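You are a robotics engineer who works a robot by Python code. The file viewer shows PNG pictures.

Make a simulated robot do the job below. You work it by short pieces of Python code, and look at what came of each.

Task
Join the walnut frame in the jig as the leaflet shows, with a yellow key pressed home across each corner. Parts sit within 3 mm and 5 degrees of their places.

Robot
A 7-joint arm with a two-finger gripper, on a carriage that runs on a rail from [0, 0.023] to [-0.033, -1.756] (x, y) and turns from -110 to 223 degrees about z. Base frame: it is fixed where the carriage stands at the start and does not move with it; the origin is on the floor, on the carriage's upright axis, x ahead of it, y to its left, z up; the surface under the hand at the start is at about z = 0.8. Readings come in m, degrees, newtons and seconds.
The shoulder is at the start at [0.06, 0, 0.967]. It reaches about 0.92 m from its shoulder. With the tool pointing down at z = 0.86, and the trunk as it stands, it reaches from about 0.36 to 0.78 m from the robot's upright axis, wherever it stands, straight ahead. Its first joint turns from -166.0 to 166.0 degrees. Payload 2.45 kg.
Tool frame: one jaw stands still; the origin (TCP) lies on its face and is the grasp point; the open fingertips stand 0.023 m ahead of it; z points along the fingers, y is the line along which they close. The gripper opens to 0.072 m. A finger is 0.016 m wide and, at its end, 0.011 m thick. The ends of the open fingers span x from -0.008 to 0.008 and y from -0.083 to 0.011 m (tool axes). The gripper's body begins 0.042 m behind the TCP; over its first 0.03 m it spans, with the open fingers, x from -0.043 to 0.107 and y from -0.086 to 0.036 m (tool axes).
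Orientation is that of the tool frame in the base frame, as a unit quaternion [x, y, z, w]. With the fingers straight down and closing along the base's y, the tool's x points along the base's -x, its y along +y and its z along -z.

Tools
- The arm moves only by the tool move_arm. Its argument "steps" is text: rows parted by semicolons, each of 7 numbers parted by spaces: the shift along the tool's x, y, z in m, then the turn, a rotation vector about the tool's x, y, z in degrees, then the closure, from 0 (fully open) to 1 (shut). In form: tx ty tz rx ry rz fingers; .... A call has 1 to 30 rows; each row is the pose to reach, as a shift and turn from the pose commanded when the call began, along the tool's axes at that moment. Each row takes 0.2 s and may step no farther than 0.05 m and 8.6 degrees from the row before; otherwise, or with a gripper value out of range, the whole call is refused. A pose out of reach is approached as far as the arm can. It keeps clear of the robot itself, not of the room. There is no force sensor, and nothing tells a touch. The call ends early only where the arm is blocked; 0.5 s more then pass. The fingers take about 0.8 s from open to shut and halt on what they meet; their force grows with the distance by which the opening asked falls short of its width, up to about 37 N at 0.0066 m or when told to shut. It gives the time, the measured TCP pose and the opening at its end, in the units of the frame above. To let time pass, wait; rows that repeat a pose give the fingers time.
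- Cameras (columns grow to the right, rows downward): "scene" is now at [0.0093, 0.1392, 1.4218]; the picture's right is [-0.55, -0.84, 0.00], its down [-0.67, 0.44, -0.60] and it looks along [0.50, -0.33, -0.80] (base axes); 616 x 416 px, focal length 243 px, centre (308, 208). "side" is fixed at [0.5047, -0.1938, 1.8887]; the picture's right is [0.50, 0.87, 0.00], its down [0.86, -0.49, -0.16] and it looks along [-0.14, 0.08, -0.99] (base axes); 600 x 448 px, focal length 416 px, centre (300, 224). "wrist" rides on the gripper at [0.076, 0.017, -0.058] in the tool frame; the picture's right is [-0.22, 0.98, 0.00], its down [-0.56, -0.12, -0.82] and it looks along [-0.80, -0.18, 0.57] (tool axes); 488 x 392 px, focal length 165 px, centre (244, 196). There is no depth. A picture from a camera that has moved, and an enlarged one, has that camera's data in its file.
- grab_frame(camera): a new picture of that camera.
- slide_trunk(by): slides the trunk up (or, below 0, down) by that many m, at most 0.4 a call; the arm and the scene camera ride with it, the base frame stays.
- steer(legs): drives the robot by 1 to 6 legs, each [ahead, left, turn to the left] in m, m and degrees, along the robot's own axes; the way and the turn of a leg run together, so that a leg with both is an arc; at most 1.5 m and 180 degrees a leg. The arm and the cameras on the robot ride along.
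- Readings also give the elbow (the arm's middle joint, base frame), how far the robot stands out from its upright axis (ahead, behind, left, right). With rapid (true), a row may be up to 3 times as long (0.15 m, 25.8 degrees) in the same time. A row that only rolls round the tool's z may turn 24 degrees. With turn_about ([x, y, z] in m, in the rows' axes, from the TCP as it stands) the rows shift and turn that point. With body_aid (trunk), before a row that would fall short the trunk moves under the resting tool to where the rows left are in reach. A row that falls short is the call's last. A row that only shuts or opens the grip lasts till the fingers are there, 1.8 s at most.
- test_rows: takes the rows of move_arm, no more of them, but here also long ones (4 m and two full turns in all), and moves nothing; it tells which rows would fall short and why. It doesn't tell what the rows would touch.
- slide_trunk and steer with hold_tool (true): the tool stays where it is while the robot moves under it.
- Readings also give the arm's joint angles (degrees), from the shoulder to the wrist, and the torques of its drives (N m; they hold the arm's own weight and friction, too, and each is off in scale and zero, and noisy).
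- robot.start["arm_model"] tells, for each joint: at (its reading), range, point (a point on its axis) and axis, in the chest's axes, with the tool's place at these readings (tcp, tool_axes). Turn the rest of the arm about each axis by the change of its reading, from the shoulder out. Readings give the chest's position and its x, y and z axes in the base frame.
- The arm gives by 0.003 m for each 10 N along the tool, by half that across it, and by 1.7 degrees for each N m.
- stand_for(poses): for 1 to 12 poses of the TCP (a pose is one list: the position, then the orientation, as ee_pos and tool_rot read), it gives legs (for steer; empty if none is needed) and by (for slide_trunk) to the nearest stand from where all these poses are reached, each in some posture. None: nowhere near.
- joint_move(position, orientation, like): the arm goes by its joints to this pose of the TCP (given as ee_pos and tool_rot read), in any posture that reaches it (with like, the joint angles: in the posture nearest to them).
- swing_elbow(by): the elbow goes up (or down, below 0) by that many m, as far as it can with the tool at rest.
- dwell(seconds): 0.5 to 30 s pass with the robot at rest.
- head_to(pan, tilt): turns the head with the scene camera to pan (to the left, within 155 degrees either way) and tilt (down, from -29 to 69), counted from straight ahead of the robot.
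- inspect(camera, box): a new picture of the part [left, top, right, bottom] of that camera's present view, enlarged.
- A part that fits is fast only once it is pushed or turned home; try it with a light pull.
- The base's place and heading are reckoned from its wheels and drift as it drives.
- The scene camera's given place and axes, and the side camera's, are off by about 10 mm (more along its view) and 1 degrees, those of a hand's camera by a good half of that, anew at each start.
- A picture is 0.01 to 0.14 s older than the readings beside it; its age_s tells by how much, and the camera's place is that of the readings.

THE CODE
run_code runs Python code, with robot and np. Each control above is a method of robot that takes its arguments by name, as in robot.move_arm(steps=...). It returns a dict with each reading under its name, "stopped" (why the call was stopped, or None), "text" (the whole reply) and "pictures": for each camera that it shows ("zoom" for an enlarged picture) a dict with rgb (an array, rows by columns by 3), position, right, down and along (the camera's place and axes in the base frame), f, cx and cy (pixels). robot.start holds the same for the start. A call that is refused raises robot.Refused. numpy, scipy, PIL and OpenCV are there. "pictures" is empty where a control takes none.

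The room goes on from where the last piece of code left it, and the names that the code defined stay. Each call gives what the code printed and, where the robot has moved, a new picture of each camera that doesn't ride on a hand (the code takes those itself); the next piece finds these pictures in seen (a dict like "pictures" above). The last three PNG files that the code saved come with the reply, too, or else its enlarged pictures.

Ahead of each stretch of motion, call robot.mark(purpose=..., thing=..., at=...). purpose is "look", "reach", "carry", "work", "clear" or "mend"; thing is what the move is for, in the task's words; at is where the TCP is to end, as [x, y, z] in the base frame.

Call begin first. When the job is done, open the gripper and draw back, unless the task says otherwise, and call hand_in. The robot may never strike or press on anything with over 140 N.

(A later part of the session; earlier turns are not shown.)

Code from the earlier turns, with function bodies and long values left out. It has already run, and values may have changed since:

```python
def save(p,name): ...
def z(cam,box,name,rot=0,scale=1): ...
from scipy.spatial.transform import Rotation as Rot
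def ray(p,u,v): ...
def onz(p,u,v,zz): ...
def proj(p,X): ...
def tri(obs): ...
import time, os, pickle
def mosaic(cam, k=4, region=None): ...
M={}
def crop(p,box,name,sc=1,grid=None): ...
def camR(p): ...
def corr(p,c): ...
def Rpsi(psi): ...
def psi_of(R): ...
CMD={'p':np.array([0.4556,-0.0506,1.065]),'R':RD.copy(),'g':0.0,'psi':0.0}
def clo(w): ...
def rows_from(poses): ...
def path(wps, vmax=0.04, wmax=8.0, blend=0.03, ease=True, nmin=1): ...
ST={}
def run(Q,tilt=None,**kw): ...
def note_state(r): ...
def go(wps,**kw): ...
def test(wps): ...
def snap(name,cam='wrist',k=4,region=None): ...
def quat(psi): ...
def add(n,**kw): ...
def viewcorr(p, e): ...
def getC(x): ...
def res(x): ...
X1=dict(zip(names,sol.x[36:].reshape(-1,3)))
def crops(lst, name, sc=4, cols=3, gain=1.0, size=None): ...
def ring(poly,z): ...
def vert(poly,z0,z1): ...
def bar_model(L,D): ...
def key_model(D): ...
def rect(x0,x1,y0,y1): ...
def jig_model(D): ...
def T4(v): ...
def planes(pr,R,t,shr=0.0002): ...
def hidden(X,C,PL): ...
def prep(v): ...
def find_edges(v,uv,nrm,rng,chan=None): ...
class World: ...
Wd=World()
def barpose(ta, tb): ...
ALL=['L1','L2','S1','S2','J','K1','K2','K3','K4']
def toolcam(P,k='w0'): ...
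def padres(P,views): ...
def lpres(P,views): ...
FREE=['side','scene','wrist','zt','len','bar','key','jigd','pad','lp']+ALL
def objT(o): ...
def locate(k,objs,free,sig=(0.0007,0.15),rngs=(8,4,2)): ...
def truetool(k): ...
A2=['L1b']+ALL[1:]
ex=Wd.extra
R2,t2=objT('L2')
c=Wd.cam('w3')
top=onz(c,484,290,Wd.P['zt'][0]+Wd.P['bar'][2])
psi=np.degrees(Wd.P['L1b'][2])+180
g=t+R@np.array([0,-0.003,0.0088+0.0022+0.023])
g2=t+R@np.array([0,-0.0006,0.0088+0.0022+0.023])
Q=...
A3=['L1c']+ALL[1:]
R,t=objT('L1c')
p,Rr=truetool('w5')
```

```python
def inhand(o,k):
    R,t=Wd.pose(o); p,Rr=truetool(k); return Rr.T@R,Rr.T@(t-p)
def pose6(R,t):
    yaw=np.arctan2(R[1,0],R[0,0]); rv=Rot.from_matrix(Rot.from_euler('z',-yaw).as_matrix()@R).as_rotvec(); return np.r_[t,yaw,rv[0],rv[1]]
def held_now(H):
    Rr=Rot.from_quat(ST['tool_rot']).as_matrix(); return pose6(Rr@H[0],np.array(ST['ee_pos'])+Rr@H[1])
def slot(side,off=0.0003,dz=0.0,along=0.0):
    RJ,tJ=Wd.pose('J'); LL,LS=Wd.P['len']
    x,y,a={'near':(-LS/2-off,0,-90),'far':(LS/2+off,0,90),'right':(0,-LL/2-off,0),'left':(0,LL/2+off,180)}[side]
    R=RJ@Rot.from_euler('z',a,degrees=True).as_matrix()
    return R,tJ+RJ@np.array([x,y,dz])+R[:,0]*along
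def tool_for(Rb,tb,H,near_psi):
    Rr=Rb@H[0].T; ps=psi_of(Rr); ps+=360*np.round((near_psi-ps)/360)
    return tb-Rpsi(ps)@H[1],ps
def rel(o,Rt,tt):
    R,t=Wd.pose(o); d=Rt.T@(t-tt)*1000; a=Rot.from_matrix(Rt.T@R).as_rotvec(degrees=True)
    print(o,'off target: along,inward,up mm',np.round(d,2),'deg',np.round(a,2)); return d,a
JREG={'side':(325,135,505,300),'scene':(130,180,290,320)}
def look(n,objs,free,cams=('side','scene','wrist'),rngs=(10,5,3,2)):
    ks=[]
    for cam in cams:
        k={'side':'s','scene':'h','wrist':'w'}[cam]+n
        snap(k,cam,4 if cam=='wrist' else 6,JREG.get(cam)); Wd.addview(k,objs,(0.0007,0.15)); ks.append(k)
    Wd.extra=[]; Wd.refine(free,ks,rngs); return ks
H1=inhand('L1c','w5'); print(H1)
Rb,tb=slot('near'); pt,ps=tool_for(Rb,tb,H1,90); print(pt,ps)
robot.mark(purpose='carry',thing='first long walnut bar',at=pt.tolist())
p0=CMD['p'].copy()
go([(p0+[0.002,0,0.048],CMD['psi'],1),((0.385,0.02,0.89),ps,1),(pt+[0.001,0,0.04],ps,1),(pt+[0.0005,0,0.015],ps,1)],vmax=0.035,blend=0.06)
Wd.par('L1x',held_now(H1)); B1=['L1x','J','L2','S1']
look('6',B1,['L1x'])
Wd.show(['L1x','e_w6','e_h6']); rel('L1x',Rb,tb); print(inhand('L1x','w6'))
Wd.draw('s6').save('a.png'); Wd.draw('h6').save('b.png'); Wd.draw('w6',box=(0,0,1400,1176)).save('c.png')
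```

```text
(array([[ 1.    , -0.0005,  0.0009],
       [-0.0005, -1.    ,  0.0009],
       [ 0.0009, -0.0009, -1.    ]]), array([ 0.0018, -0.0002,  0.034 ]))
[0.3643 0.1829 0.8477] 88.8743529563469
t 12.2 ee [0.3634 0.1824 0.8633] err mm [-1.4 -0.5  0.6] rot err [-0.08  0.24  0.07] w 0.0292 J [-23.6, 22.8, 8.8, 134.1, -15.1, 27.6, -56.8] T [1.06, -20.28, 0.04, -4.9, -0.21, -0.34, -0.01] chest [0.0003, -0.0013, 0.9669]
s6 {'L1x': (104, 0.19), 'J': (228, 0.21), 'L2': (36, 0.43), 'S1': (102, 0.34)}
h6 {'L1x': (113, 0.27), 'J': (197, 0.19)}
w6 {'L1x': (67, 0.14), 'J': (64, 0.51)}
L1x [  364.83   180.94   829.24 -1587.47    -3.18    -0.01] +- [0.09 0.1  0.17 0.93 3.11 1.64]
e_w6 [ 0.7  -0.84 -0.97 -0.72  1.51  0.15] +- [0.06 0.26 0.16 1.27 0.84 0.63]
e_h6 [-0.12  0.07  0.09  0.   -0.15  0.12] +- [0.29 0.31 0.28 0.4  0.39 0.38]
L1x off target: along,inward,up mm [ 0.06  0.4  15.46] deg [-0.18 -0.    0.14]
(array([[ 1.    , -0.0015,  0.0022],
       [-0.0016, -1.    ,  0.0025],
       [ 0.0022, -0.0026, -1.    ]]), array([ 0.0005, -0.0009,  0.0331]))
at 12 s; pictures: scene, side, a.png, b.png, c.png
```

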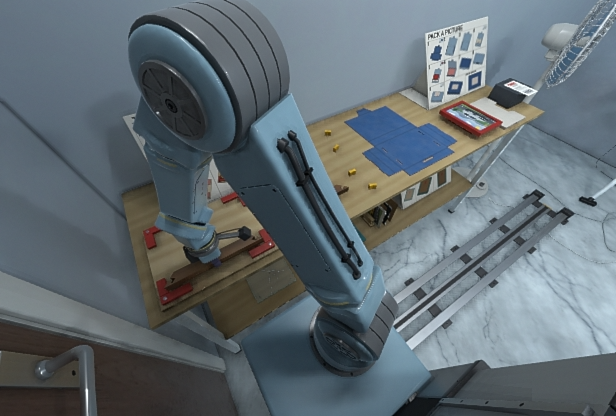

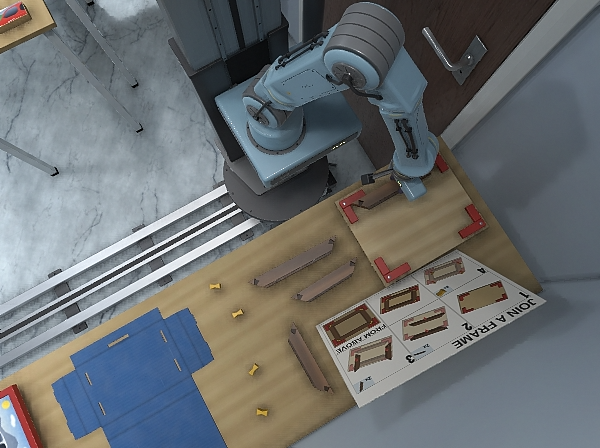

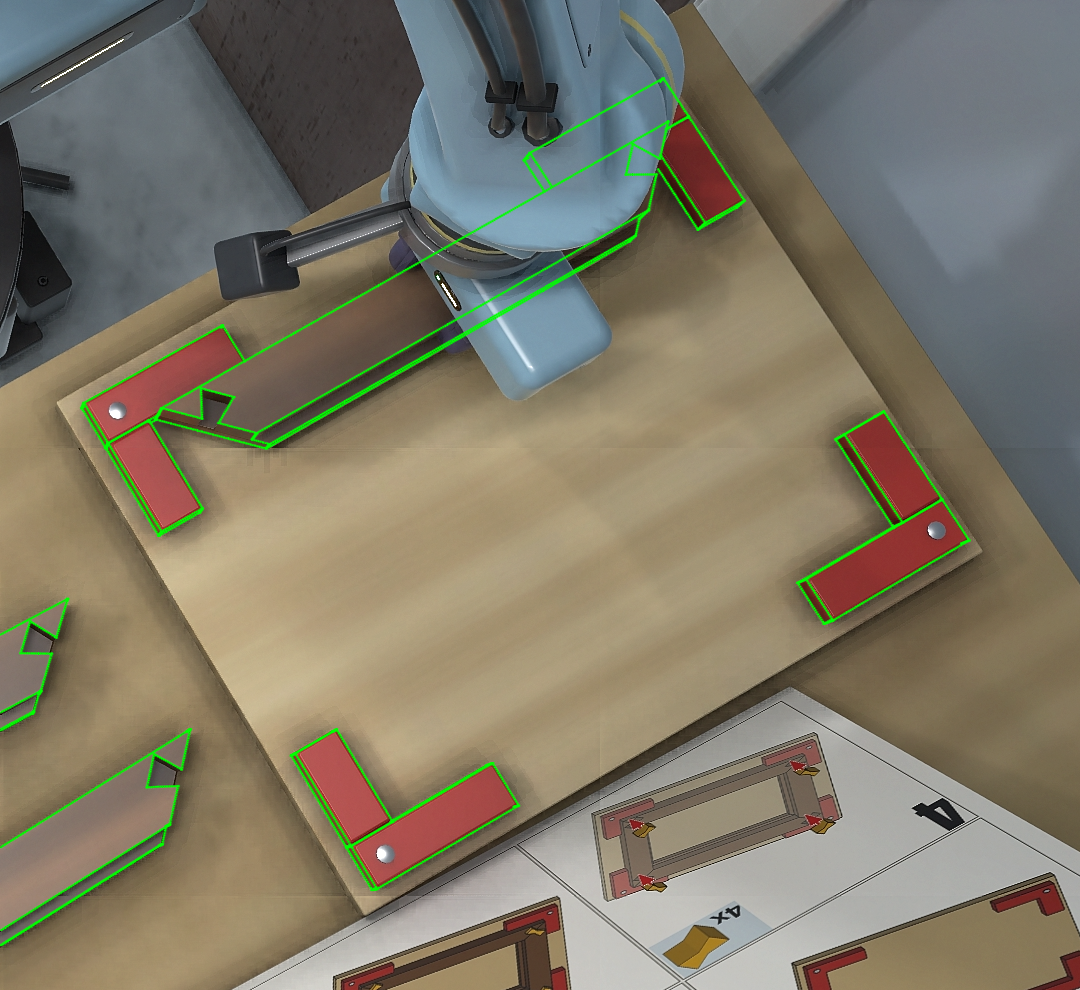

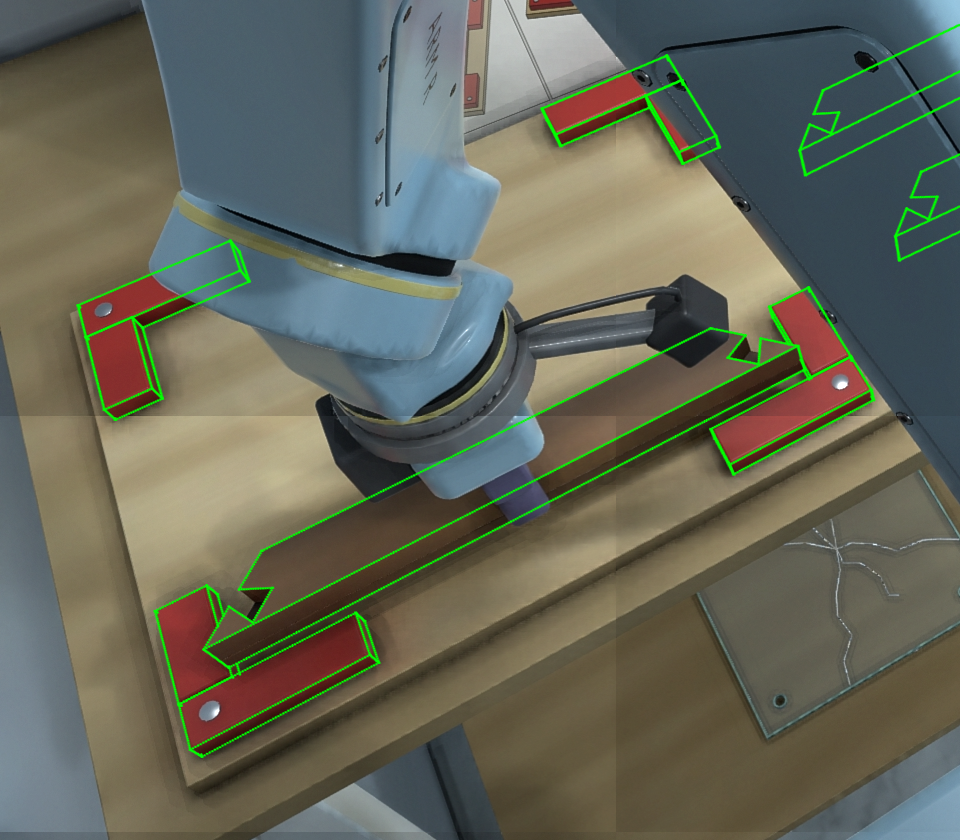

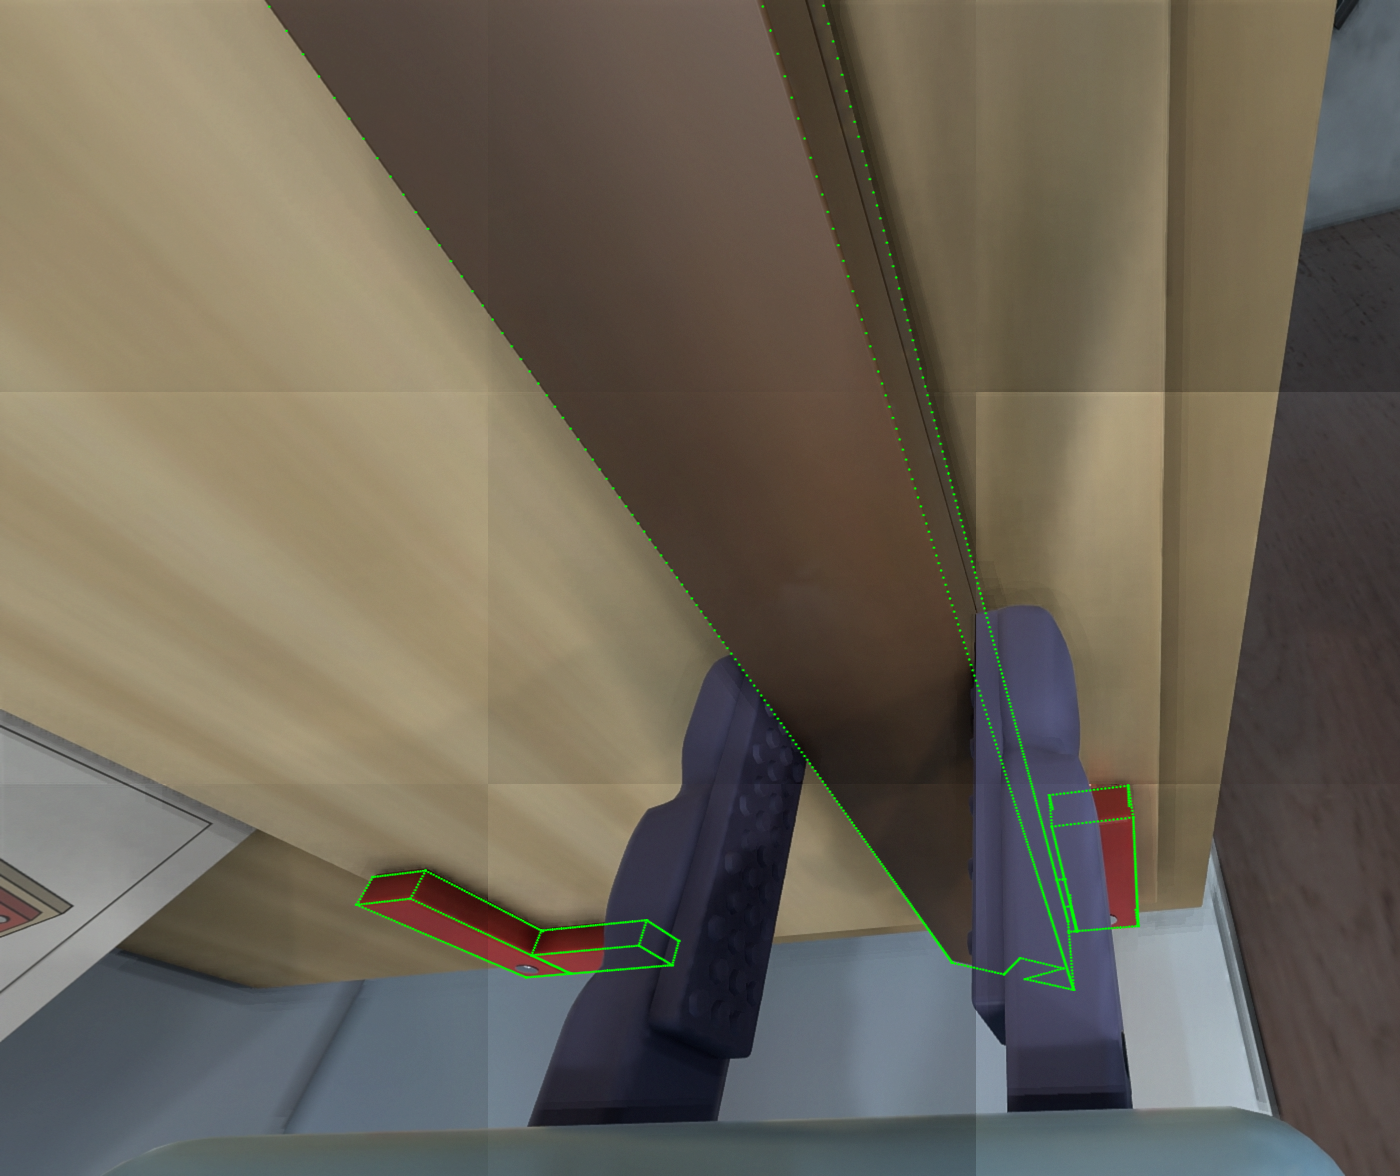

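```python
def tp(k,P):
    e=P['e_'+k]; return M[k]['ee']+e[:3],Rot.from_rotvec(e[3:]).as_matrix()@Rot.from_quat(M[k]['q']).as_matrix()
TIES=[]
def tieres(P,views):
    r=[np.zeros(0)]
    for (o1,k1,o2,k2) in TIES:
        if k1 not in views and k2 not in views: continue
        hs=[]
        for o,k in((o1,k1),(o2,k2)):
            R,t=Wd.pose(o,P); p,Rr=tp(k,P); hs.append((Rr.T@R,Rr.T@(t-p)))
        r.append((hs[0][1]-hs[1][1])/0.0001); r.append(Rot.from_matrix(hs[0][0]@hs[1][0].T).as_rotvec()/[0.002,0.004,0.002])
    return np.concatenate(r)
TIES.append(('L1c','w5','L1x','w6'))
Wd.prior['e_w3']=(np.zeros(6),np.array([0.001]*3+[0.005]*3))
Wd.extra=[padres,lpres,tieres]
t0=time.time(); Wd.refine(FREE+['L1b','L1c','L1x'],rngs=(3,2)); print(time.time()-t0)
Wd.show([n for n in FREE if n!='lp']+['L1x']+[n for n in Wd.P if n.startswith('e_')])
print(padres(Wd.P,None)); print(toolcam(Wd.P)['position'])
Rb,tb=slot('near'); rel('L1x',Rb,tb); print(inhand('L1x','w6'),inhand('L1c','w5'))
```

```text
s0 {'L1': (188, 0.48), 'L2': (112, 0.49), 'S1': (169, 0.26), 'S2': (179, 0.61), 'J': (212, 0.22), 'K1': (31, 0.29), 'K2': (29, 0.19), 'K3': (28, 0.3), 'K4': (31, 0.2)}
s2 {'L1': (154, 0.41), 'L2': (174, 0.42), 'S1': (174, 0.28), 'S2': (179, 0.6), 'J': (283, 0.19), 'K1': (31, 0.29), 'K2': (29, 0.2), 'K3': (28, 0.3), 'K4': (31, 0.19)}
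h0 {'L1': (73, 0.3), 'L2': (91, 0.33), 'S1': (114, 0.31), 'S2': (90, 0.15), 'J': (262, 0.16)}
h2 {'L1': (84, 0.23), 'L2': (95, 0.29), 'S1': (115, 0.31), 'S2': (93, 0.16), 'J': (264, 0.14), 'K2': (4, 0.54), 'K3': (5, 0.24), 'K4': (28, 0.39)}
w0 {'L1': (24, 0.79), 'L2': (184, 0.7), 'S1': (171, 0.32), 'S2': (100, 0.18), 'J': (121, 0.23), 'K1': (27, 0.36), 'K2': (40, 0.27), 'K3': (18, 0.35), 'K4': (8, 0.2)}
w1 {'L1': (157, 0.69), 'L2': (122, 0.21), 'S1': (115, 0.38), 'S2': (173, 0.24), 'J': (117, 0.39)}
w2 {'L1': (117, 0.5), 'L2': (158, 0.25), 'S1': (124, 0.28), 'S2': (3, 1.67), 'J': (57, 0.21)}
s3 {'L1b': (144, 0.38), 'L2': (169, 0.37), 'S1': (174, 0.28), 'S2': (179, 0.62), 'J': (284, 0.19), 'K1': (31, 0.29), 'K2': (29, 0.19), 'K3': (28, 0.3), 'K4': (31, 0.2)}
h3 {'L1b': (90, 0.15), 'L2': (90, 0.21), 'S1': (115, 0.3), 'S2': (93, 0.14), 'J': (263, 0.16), 'K3': (11, 0.22), 'K4': (28, 0.24)}
w3 {'L1b': (172, 0.26), 'L2': (137, 0.38), 'S1': (127, 0.31), 'J': (53, 0.71)}
w4 {'L1b': (75, 0.45), 'L2': (113, 0.2), 'S1': (80, 0.23), 'J': (42, 0.29)}
s5 {'L1c': (139, 0.47), 'L2': (168, 0.37), 'S1': (174, 0.34), 'J': (104, 0.21), 'K1': (31, 0.24), 'K2': (29, 0.21)}
w5 {'L1c': (69, 0.4), 'L2': (101, 0.26), 'S1': (86, 0.19), 'J': (33, 0.3)}
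s6 {'L1x': (105, 0.26), 'J': (229, 0.2), 'L2': (36, 0.42), 'S1': (102, 0.32)}
h6 {'L1x': (113, 0.48), 'J': (197, 0.22)}
w6 {'L1x': (66, 0.56), 'J': (61, 0.5)}
35.211503744125366
side [ 2.97 -1.19  1.28 17.63  5.64 15.05] +- [0.87 0.82 1.72 0.7  0.79 1.74]
scene [  0.11 -10.16   5.51   7.96   0.01  -2.83] +- [0.98 0.56 1.26 0.58 1.17 1.47]
wrist [-1.59 -1.97 11.57 -0.68 -0.01 -3.98] +- [0.22 0.36 0.58 0.97 1.68 1.27]
zt [801.36] +- [0.62]
len [257.62 197.96] +- [0.43 0.33]
bar [29.45 34.92 21.57  8.88 21.26  3.61  7.22 12.73] +- [0.05 0.06 0.06 0.12 0.04 0.03 0.03 0.03]
key [12.18  6.11  2.84 19.18] +- [0.05 0.04 0.06 0.16]
jigd [100.56 130.36  20.63  50.17  45.14  10.     0.3  128.   159.    12.98] +- [0.17 0.22 0.07 0.11 0.1  0.12 0.05 3.   3.   0.14]
pad [ 0.63  7.5  22.24  0.  ] +- [0.18 0.11 0.39 0.01]
L1 [  334.44  -191.78 -1589.49] +- [0.38 0.36 1.79]
L2 [  404.03  -149.64 -1616.33] +- [0.35 0.3  1.77]
S1 [  486.06  -104.57 -1557.09] +- [0.39 0.32 1.79]
S2 [ 640.55 -229.39 3134.04] +- [0.57 0.52 1.8 ]
J [463.96 179.34 -19.31] +- [0.67 0.58 1.77]
K1 [ 364.15 -354.62 1131.49] +- [0.53 0.51 5.41]
K2 [ 452.77 -338.46 1482.08] +- [0.52 0.49 5.51]
K3 [ 590.66 -370.89 1975.78] +- [0.64 0.6  7.31]
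K4 [ 686.64 -401.84  895.08] +- [0.77 0.74 7.18]
L1x [  365.03   181.12   829.67 -1588.11    -8.18    -2.42] +- [0.66 0.59 0.62 1.91 1.93 1.55]
e_h0 [ 0.03  0.07 -0.03  0.03  0.05  0.01] +- [0.3  0.31 0.25 0.45 0.45 0.4 ]
e_h2 [ 0.03 -0.18  0.16 -0.1   0.06 -0.02] +- [0.3  0.3  0.24 0.45 0.45 0.4 ]
e_w0 [ 0.23  0.85 -0.35 -0.13  0.17  1.75] +- [0.29 0.44 0.32 1.   1.08 0.93]
e_w1 [ 1.13 -0.53  0.44  0.85 -2.02  0.99] +- [0.27 0.27 0.26 1.04 1.02 0.93]
e_w2 [-0.1   0.3   0.33 -1.65 -0.47 -1.26] +- [0.28 0.32 0.25 1.03 1.06 0.96]
e_w3 [ 0.8   1.06  0.41 -1.81  5.39 -0.19] +- [0.28 0.32 0.29 1.02 1.04 1.  ]
e_h3 [-0.03  0.   -0.21 -0.02 -0.   -0.  ] +- [0.3  0.3  0.24 0.45 0.45 0.4 ]
e_w4 [ 0.27 -0.3   0.57 -0.81 -2.24  0.79] +- [0.24 0.35 0.28 1.05 1.06 1.01]
e_w5 [ 0.22 -0.3   0.67  0.44 -1.06  0.3 ] +- [0.24 0.33 0.29 1.05 1.   1.  ]
e_h6 [-0.03  0.09  0.09  0.1  -0.1   0.01] +- [0.32 0.33 0.31 0.49 0.49 0.47]
e_w6 [ 1.03  0.02 -0.4   3.41  4.43 -1.02] +- [0.57 0.54 0.3  1.58 1.33 1.09]
[-0.5804  0.3393 -0.2417 -0.4398  0.6599 -0.0562  1.068  -0.6305 -0.5942  0.5601 -0.3658 -0.2601 -0.1428 -0.5054]
[ 0.068   0.0143 -0.0502]
L1x off target: along,inward,up mm [ 0.13  0.33 15.34] deg [-0.47 -0.14  0.11]
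(array([[ 1.    , -0.0021, -0.0043],
       [-0.0021, -1.    ,  0.0005],
       [-0.0043, -0.0005, -1.    ]]), array([ 0.0013, -0.0009,  0.0332])) (array([[ 1.    ,  0.0012,  0.001 ],
       [ 0.0012, -1.    ,  0.0003],
       [ 0.001 , -0.0003, -1.    ]]), array([ 0.0014, -0.0003,  0.0336]))
at 12 s; pictures: none, as the robot has not moved
```

```python
TIES.clear(); Wd.extra=[]
def shiftpose(o,new,d):
    v=Wd.P[o].copy(); v[:3]+=d; Wd.par(new,v)
d=np.array([-0.0003,0,-0.0138])
e0=np.array(ST['ee_pos'])
go([(CMD['p']+d,CMD['psi']-0.1,1)],vmax=0.005)
shiftpose('L1x','L1y',np.array(ST['ee_pos'])-e0)
look('7',['L1y','J','L2','S1'],['L1y'],cams=('side','scene'),rngs=(6,3,2)); rel('L1y',Rb,tb)
Wd.draw('s7').save('a.png')
```

```text
t 13.3 ee [0.3631 0.1827 0.8493] err mm [-1.4 -0.2  0.4] rot err [-0.08  0.24  0.17] w 0.0292 J [-24.2, 24.7, 8.1, 134.5, -15.2, 24.8, -55.4] T [0.94, -20.95, -0.23, -4.29, -0.2, -0.2, -0.09] chest [0.0005, -0.0012, 0.9668]
s7 {'L1y': (104, 0.11), 'J': (234, 0.21), 'L2': (36, 0.42), 'S1': (102, 0.31)}
h7 {'L1y': (98, 0.17), 'J': (185, 0.3)}
L1y off target: along,inward,up mm [0.41 0.09 2.46] deg [0.59 0.03 0.15]
at 13 s; pictures: scene, side, a.png
```

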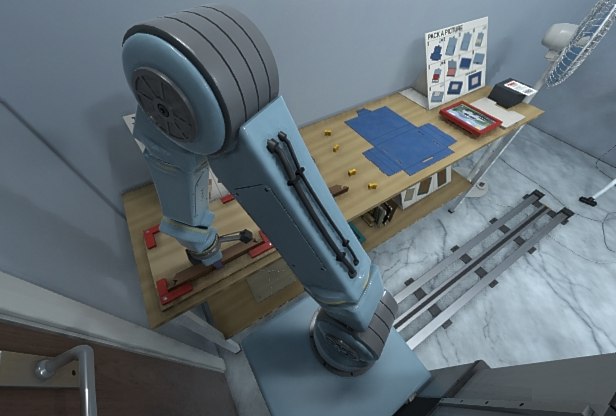

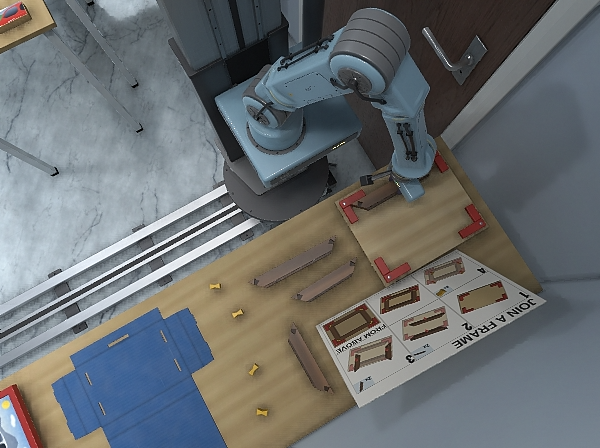

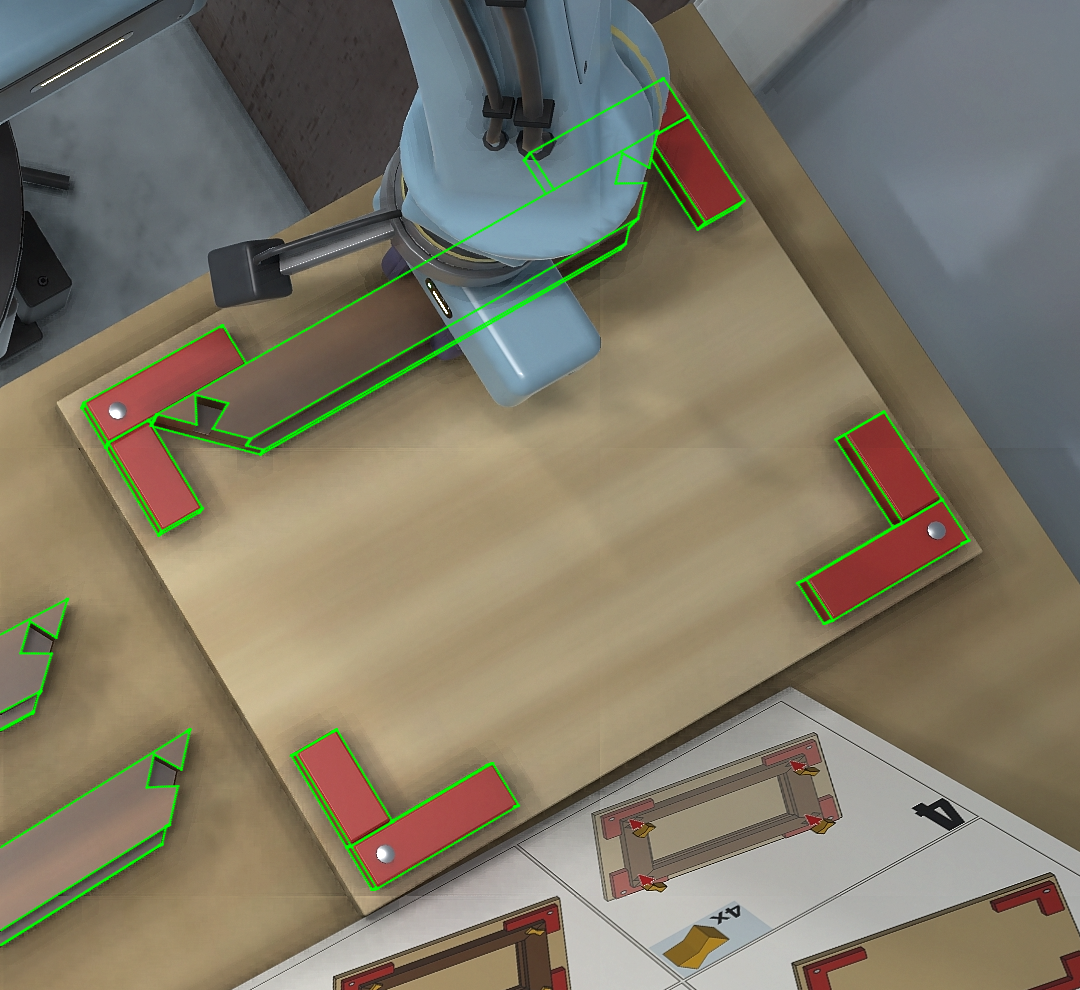

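```python
p1=CMD['p']+[-0.0001,0.0003,-0.0025]; ps=CMD['psi']-0.15
run([np.r_[CMD['p']+[0,0.0002,-0.0015],ps,1],np.r_[p1,ps,1],np.r_[p1,ps,1]])
robot.mark(purpose='clear',thing='first long walnut bar',at=(p1+[0,0,0.04]).tolist())
run([np.r_[p1,ps,clo(0.040)],np.r_[p1+[-0.002,0,0.003],ps,clo(0.040)],np.r_[p1+[-0.003,0,0.018],ps,clo(0.040)]])
R,t=objT('L2'); psi=np.degrees(Wd.P['L2'][2])+180
g=t+R@np.array([0,-0.003,0.0088+0.0022+0.023])
robot.mark(purpose='reach',thing='second long walnut bar',at=g.tolist())
go([(p1+[0,-0.01,0.045],ps,clo(0.040)),((0.392,0.02,0.895),psi,clo(0.040)),(g+[0,0,0.05],psi,clo(0.040)),(g+[0,0,0.02],psi,clo(0.040))],blend=0.05)
Wd.par('L1j',[*Wd.P['L1y'][:2],Wd.P['L1y'][3]])
B2=['L1j','L2','S1','S2','J']
JREG['side']=(240,135,505,320)
look('8',B2,['L1j','L2']); rel('L1j',Rb,tb); Wd.show(['L2','e_w8'])
R,t=objT('L2');p,Rr=truetool('w8'); print('tool in bar frame',R.T@(p-t)*1000,psi_of(Rr))
Wd.draw('s8').save('a.png'); Wd.draw('w8',box=(0,0,1400,1176)).save('b.png')
```

```text
t 14.0 ee [0.3644 0.1828 0.8466] err mm [ 0.  -0.4  0.2] rot err [ 0.16  0.16 -0.25] w 0.0292 J [-24.5, 25.2, 7.8, 134.4, -15.1, 24.2, -54.7] T [1.63, -19.63, 0.36, -4.01, -0.11, -0.27, -0.19] chest [0.0003, -0.0013, 0.9669]
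t 15.3 ee [0.3616 0.1839 0.8655] err mm [0.2 0.7 1.1] rot err [ 0.16  0.16 -0.25] w 0.0401 J [-23.8, 22.2, 9.0, 134.3, -15.1, 27.8, -56.1] T [1.13, -18.69, 0.39, -4.97, -0.2, -0.14, -0.13] chest [0.0004, -0.0012, 0.9668]
t 18.1 ee [ 0.401  -0.1501  0.8563] err mm [-0.  -0.6  0.9] rot err [0.24 0.08 0.02] w 0.0401 J [29.2, 25.0, 6.4, 131.1, -13.2, 28.2, -112.5] T [0.36, -21.1, 0.28, -4.82, -0.21, -0.17, -0.07] chest [0.0004, -0.0013, 0.9669]
s8 {'L1j': (175, 0.4), 'L2': (134, 0.48), 'S1': (174, 0.35), 'J': (263, 0.21)}
h8 {'L1j': (121, 0.39), 'L2': (31, 0.29), 'S1': (64, 0.38), 'J': (247, 0.33)}
w8 {'L1j': (37, 0.77), 'L2': (77, 0.26), 'S1': (166, 0.3), 'J': (105, 0.4)}
L1j off target: along,inward,up mm [-0.07  0.72  0.  ] deg [ 0.    0.   -0.41]
L2 [  404.04  -149.58 -1615.67] +- [0.04 0.11 0.52]
e_w8 [ 0.77 -0.94  0.3  -0.   -1.03  1.27] +- [0.06 0.04 0.08 0.29 0.63 0.35]
tool in bar frame [ 1.5656 -2.1978 55.2446] 87.48017166639717
at 18 s; pictures: scene, side, a.png, b.png
```

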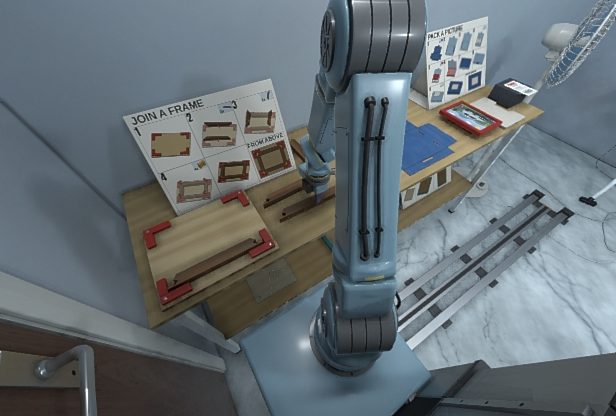

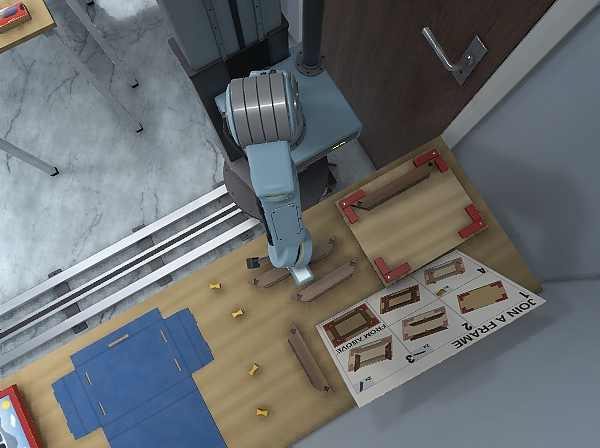

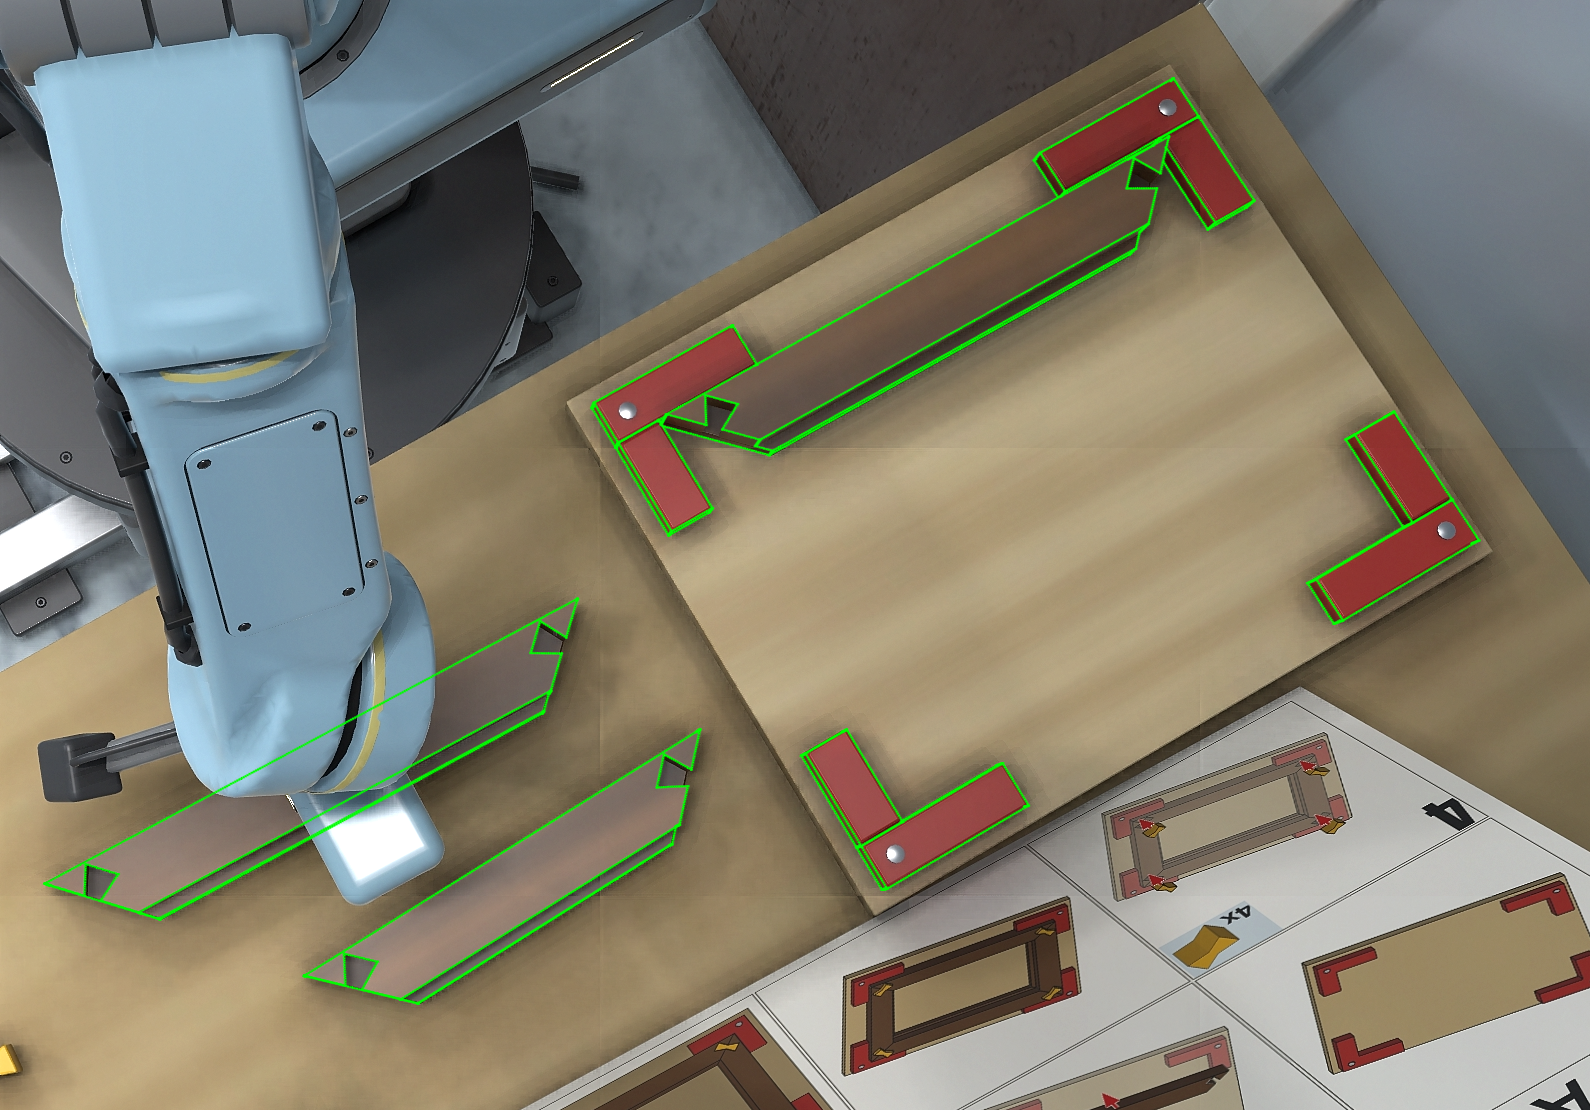

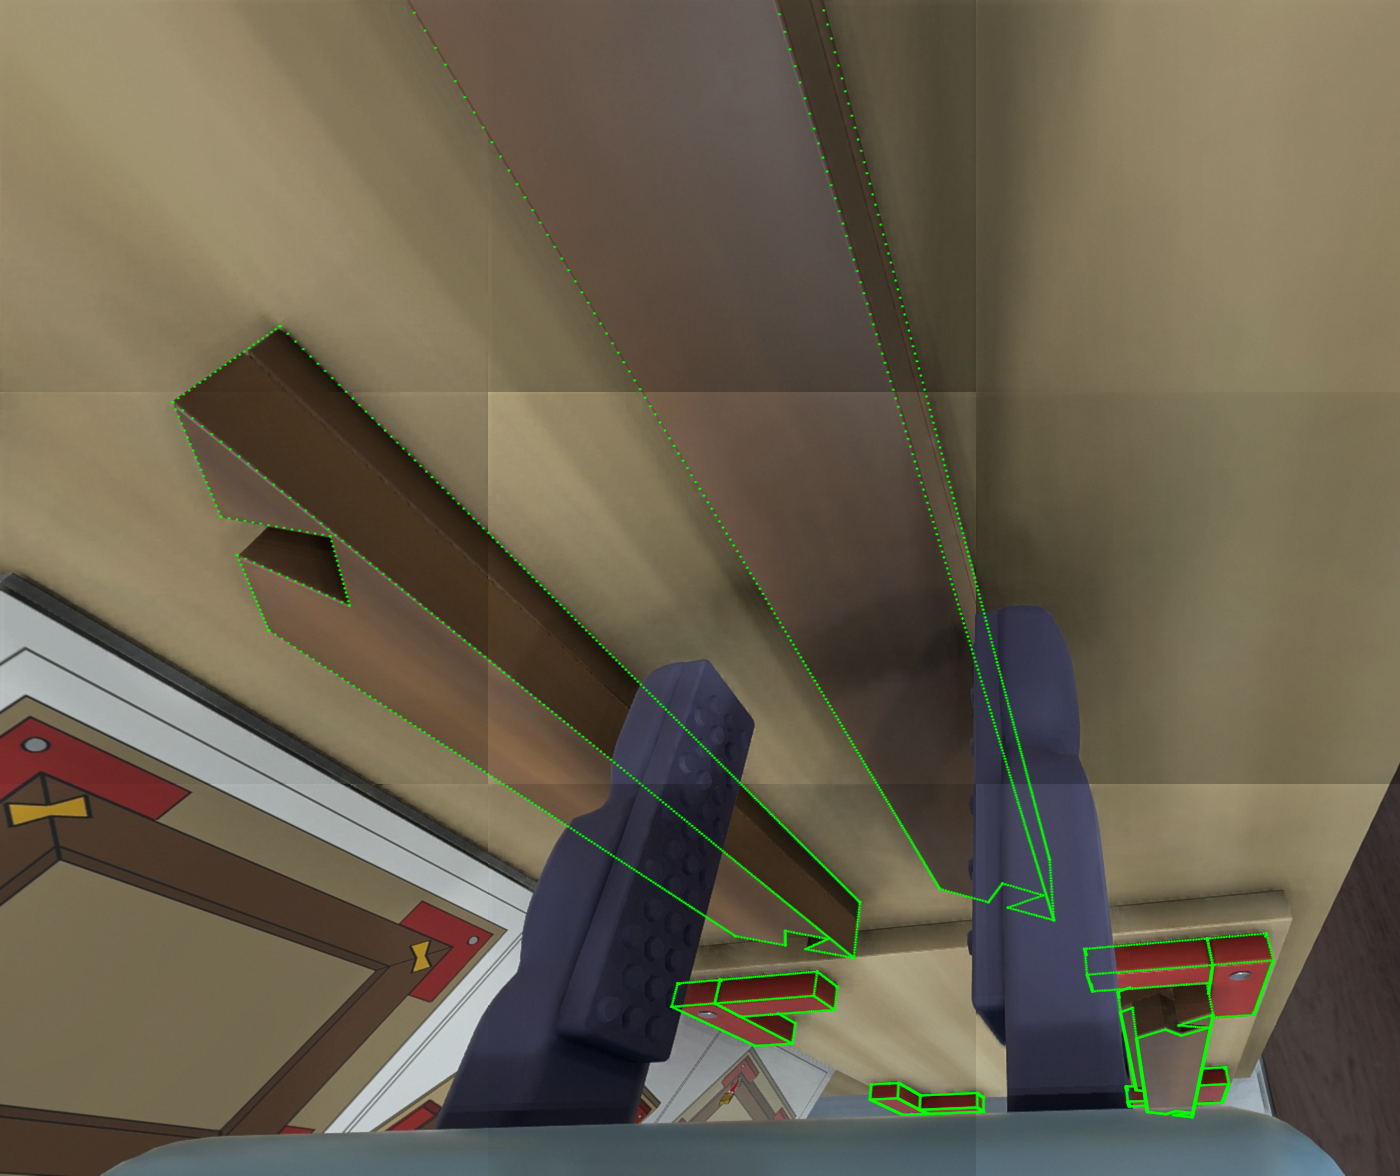

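```python
# the camera axes are printed more finely than the quaternion: take the tool pose from them
wk=[k for k in M if k[0]=='w']
HE_R=Rot.from_matrix([Rot.from_quat(M[k]['q']).as_matrix().T@camR(M[k]) for k in wk]).mean().as_matrix()
def fixq(k): M[k]['q']=Rot.from_matrix(camR(M[k])@HE_R.T).as_quat()
for k in wk: fixq(k)
print([np.round(Rot.from_quat(M[k]['q']).as_matrix().T@(M[k]['position']-M[k]['ee'])*1000,2).tolist() for k in wk])
_snap=snap
def snap(name,cam='wrist',k=4,region=None):
    d=_snap(name,cam,k,region)
    if cam=='wrist': fixq(name)
    return d
R,t=objT('L2'); psi=np.degrees(Wd.P['L2'][2])+180
g2=t+R@np.array([-0.0008,-0.0012,0.0088+0.0022+0.0225]); c=CMD['g']
robot.mark(purpose='reach',thing='second long walnut bar',at=g2.tolist())
run([np.r_[g2+[-0.0015,0,0.012],psi,c],np.r_[g2+[-0.0012,0,0.003],psi,c],np.r_[g2+[-0.0005,0,0],psi,c],np.r_[g2,psi,1],np.r_[g2,psi,1]])
Wd.par('L2c',Wd.P['L2']); B3=['L1j','L2c','S1','S2','J']
look('9',B3,['L2c'],cams=('side','wrist'))
H2=inhand('L2c','w9'); print(H2)
Rb,tb=slot('far',off=0.0002); pt,ps=tool_for(Rb,tb,H2,-90); print(pt,ps)
wps=[(g2+[0.002,0,0.05],psi,1),((0.44,0.0,0.895),20,1),((0.49,0.11,0.895),-50,1),(pt+[-0.012,-0.003,0.04],ps,1),(pt+[-0.0015,0,0.015],ps,1)]
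Q=path(wps,vmax=0.035,blend=0.07)
# clearance of the bar's ends to the leaflet's plane
nl=np.cross(X1['lBL']-X1['lBR'],X1['lTL']-X1['lBR']); nl/=np.linalg.norm(nl); nl*=-np.sign(nl[0])
cl=[]
for a in Q:
    Rr=Rpsi(a[3]); pts=[a[:3]+Rr@(H2[1]+H2[0]@np.array([u,0,0])) for u in(-0.129,0.129)]
    cl.append((round(min((q-X1['lBR'])@nl for q in pts),3),round(min(np.hypot(q[0],q[1]) for q in pts),2),round(pts[0][2],3)))
print(len(Q),cl)
print(robot.test_rows(steps=rows_from([(a[:3],Rpsi(a[3]),1) for a in Q[:30]]))['text'])
```

```text
[[75.84, 17.69, -58.38], [75.11, 18.32, -58.89], [74.08, 17.93, -56.83], [76.61, 17.62, -58.09], [74.41, 16.87, -58.73], [76.34, 17.37, -58.31], [75.14, 16.52, -58.81], [73.82, 19.19, -58.11]]
t 19.9 ee [ 0.403  -0.1489  0.8352] err mm [ 0.1 -0.2  0.3] rot err [ 0.24  0.08 -0.02] w 0.0294 J [28.2, 28.2, 5.7, 131.4, -13.0, 24.1, -110.4] T [0.37, -22.07, 0.05, -4.14, -0.09, -0.12, -0.05] chest [0.0004, -0.0013, 0.9669]
s9 {'L1j': (174, 0.39), 'L2c': (131, 0.48), 'S1': (174, 0.35), 'J': (262, 0.21)}
w9 {'L1j': (24, 0.79), 'L2c': (68, 0.24), 'S1': (181, 0.31), 'J': (64, 0.87)}
(array([[ 1.    ,  0.002 , -0.0024],
       [ 0.002 , -1.    ,  0.0002],
       [-0.0024, -0.0002, -1.    ]]), array([ 0.0001, -0.    ,  0.0345]))
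[0.5632 0.1773 0.8488] -90.99167479039276
26 [(np.float64(0.158), np.float64(0.41), np.float64(0.819)), (np.float64(0.166), np.float64(0.42), np.float64(0.846)), (np.float64(0.153), np.float64(0.44), np.float64(0.851)), (np.float64(0.136), np.float64(0.44), np.float64(0.853)), (np.float64(0.119), np.float64(0.42), np.float64(0.854)), (np.float64(0.104), np.float64(0.39), np.float64(0.855)), (np.float64(0.089), np.float64(0.37), np.float64(0.856)), (np.float64(0.076), np.float64(0.35), np.float64(0.857)), (np.float64(0.064), np.float64(0.34), np.float64(0.858)), (np.float64(0.054), np.float64(0.33), np.float64(0.859)), (np.float64(0.044), np.float64(0.32), np.float64(0.86)), (np.float64(0.037), np.float64(0.32), np.float64(0.86)), (np.float64(0.031), np.float64(0.33), np.float64(0.86)), (np.float64(0.027), np.float64(0.34), np.float64(0.86)), (np.float64(0.025), np.float64(0.35), np.float64(0.86)), (np.float64(0.026), np.float64(0.37), np.float64(0.86)), (np.float64(0.028), np.float64(0.4), np.float64(0.86)), (np.float64(0.032), np.float64(0.42), np.float64(0.86)), (np.float64(0.036), np.float64(0.45), np.float64(0.86)), (np.float64(0.04), np.float64(0.48), np.float64(0.859)), (np.float64(0.043), np.float64(0.52), np.float64(0.858)), (np.float64(0.047), np.float64(0.55), np.float64(0.857)), (np.float64(0.052), np.float64(0.56), np.float64(0.856)), (np.float64(0.057), np.float64(0.55), np.float64(0.855)), (np.float64(0.048), np.float64(0.56), np.float64(0.842)), (np.float64(0.037), np.float64(0.56), np.float64(0.829))]
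every row is in reach
at 20 s; pictures: scene, side, 319_zoom.png, 320_zoom.png, 321_zoom.png
```

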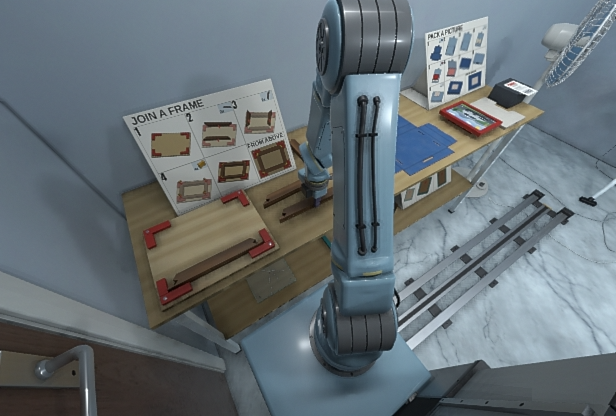

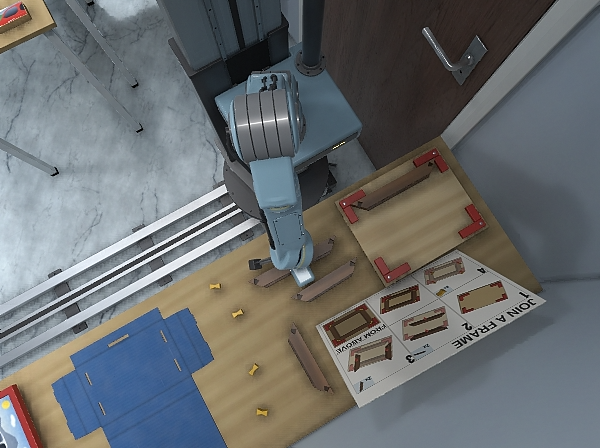

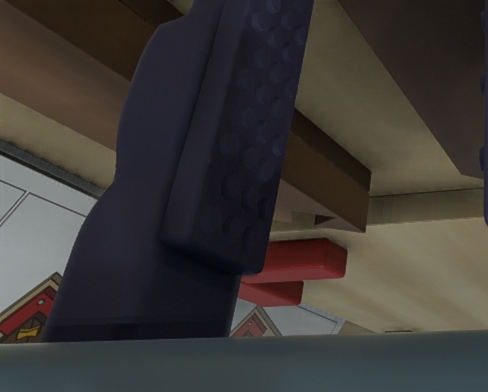

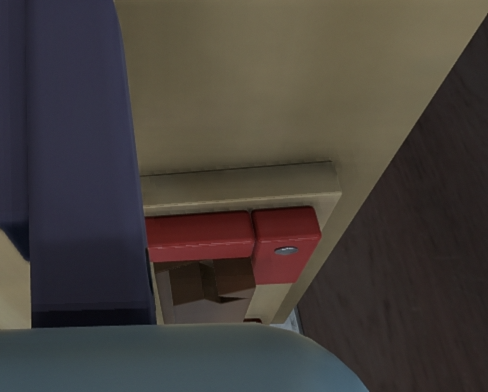

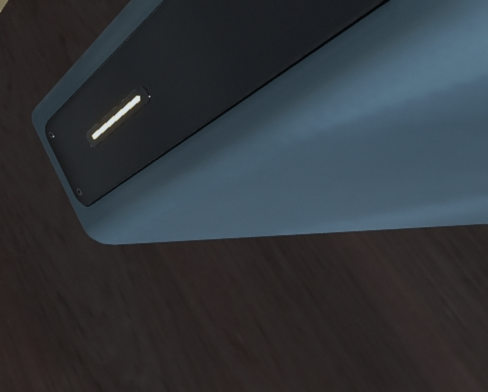

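```python
wk=[k for k in M if k[0]=='w']
offs=np.array([Rot.from_quat(M[k]['q']).as_matrix().T@(M[k]['position']-M[k]['ee']) for k in wk]); print(offs.mean(0)*1000,offs.std(0)*1000)
HE_t=np.array([0.0757,0.0174,-0.0583])
for k in wk:
    c=Wd.cam(k); Rr=Rot.from_quat(M[k]['q']).as_matrix(); Rt=Rot.from_rotvec(Wd.P['e_'+k][3:]).as_matrix()@Rr
    tcp=c['position']-Rt@(HE_t+HE_R@Wd.P['wrist'][:3])
    print(k,'true-cam',np.round((tcp-(M[k]['position']-Rr@HE_t))*1000,2),'true-ee',np.round((tcp-M[k]['ee'])*1000,2),'true-cmd',np.round((tcp-M[k].get('cmd',[tcp])[0])*1000,2),
      np.round(Rot.from_matrix(Rt@M[k].get('cmd',[0,Rt])[1].T).as_rotvec(degrees=True),2))
```

```text
[ 75.0463  17.6921 -58.1922] [0.9751 0.7341 0.619 ]
w0 true-cam [ 0.23  0.85 -0.35] true-ee [ 0.09  1.14 -0.26] true-cmd [0. 0. 0.] [0. 0. 0.]
w1 true-cam [ 1.12 -0.54  0.44] true-ee [0.71 0.47 1.03] true-cmd [ 0.21  0.67 -1.67] [ 0.15 -0.21  0.04]
w2 true-cam [-0.1   0.3   0.33] true-ee [-0.63  1.92 -1.15] true-cmd [ 0.17  1.32 -0.05] [-0.22  0.01  0.07]
w3 true-cam [0.8  1.06 0.41] true-ee [0.57 0.15 0.19] true-cmd [0.18 2.07 9.23] [-0.48 -1.66  0.03]
w4 true-cam [ 0.27 -0.3   0.57] true-ee [0.83 0.98 1.01] true-cmd [0.24 1.47 0.34] [ 0.   -0.04 -0.02]
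w5 true-cam [ 0.22 -0.3   0.67] true-ee [ 0.24 -0.94  0.68] true-cmd [0.04 0.91 0.11] [0.05 0.   0.01]
w6 true-cam [ 1.03  0.02 -0.4 ] true-ee [1.93 0.56 0.1 ] true-cmd [0.53 0.1  0.67] [0.17 0.45 0.01]
w8 true-cam [ 0.77 -0.95  0.3 ] true-ee [-0.93  1.02  0.12] true-cmd [-0.97  0.42  1.06] [0.19 0.05 0.17]
w9 true-cam [-0.1  -0.62  0.65] true-ee [-0.36  1.01 -0.05] true-cmd [-0.24  0.84  0.29] [0.14 0.   0.17]
at 20 s; pictures: none, as the robot has not moved
```

```python
HE_t=np.array([0.07584,0.01769,-0.05838])
def fixp(k):
    v=M[k]
    if v.get('fixed'): return
    Rr=Rot.from_quat(v['q']).as_matrix(); a=v['position']-Rr@HE_t; new=(a+v['ee'])/2; v['ee_read']=v['ee']
    if 'e_'+k in Wd.P: Wd.P['e_'+k][:3]+=a-new
    v['ee']=new; v['position']=new+Rr@HE_t; v['fixed']=True
for k in wk: fixp(k)
def snap(name,cam='wrist',k=4,region=None):
    d=_snap(name,cam,k,region)
    if cam=='wrist': fixq(name); fixp(name)
    return d
H2=inhand('L2c','w9'); print(H2)
OFF=np.array([0.0001,0.0009,0.0003])   # true minus commanded
Rb,tb=slot('far',off=0.0002); pt,ps=tool_for(Rb,tb,H2,-90); pt-=OFF; print(pt,ps)
robot.mark(purpose='carry',thing='second long walnut bar',at=pt.tolist())
wps=[(g2+[0.002,0,0.055],psi,1),((0.435,0.0,0.90),20,1),((0.485,0.11,0.90),-50,1),(pt+[-0.012,-0.003,0.04],ps,1),(pt+[-0.001,0,0.022],ps,1),(pt+[-0.0005,0,0.014],ps,1)]
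Q=path(wps,vmax=0.033,blend=0.07); print(len(Q)); run(Q)
def held_now(H):
    Rr=CMD['R']; return pose6(Rr@H[0],CMD['p']+OFF+Rr@H[1])
Wd.par('L2x',held_now(H2)); JREG['side']=(325,135,505,300)
look('10',['L2x','L1j','J','S1'],['L2x'])
rel('L2x',Rb,tb); print(inhand('L2x','w10'), (truetool('w10')[0]-CMD['p'])*1000)
Wd.draw('s10').save('a.png'); Wd.draw('h10').save('b.png'); Wd.draw('w10').save('c.png')
```

```text
(array([[ 1.    ,  0.002 , -0.0024],
       [ 0.002 , -1.    ,  0.0002],
       [-0.0024, -0.0002, -1.    ]]), array([ 0.0019, -0.0001,  0.0337]))
[0.5631 0.1746 0.8477] -90.99167479039276
27
t 25.7 ee [0.563  0.1732 0.862 ] err mm [ 0.4 -1.4  0.3] rot err [ 0.08  0.24 -0.06] w 0.0294 J [-43.1, 44.8, -36.6, 98.6, 19.1, 56.7, 66.9] T [0.98, -30.1, -3.91, -6.39, -0.21, 0.0, -0.17] chest [-0.0006, -0.0002, 0.9675]
s10 {'L2x': (89, 0.28), 'L1j': (175, 0.41), 'J': (158, 0.22), 'S1': (102, 0.31)}
h10 {'L2x': (34, 0.26), 'L1j': (61, 0.38), 'J': (141, 0.4), 'S1': (64, 0.31)}
w10 {'L2x': (73, 0.13), 'L1j': (122, 0.51), 'J': (33, 0.73), 'S1': (38, 0.36)}
L2x off target: along,inward,up mm [-2.67  0.53 14.16] deg [ 1.07 -0.66 -0.04]
(array([[ 1.    ,  0.0054, -0.008 ],
       [ 0.0055, -0.9999,  0.0101],
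       [-0.0079, -0.0101, -0.9999]]), array([ 0.001 , -0.    ,  0.0337])) [ 0.2636 -0.9834  0.4016]
at 26 s; pictures: scene, side, a.png, b.png, c.png
```

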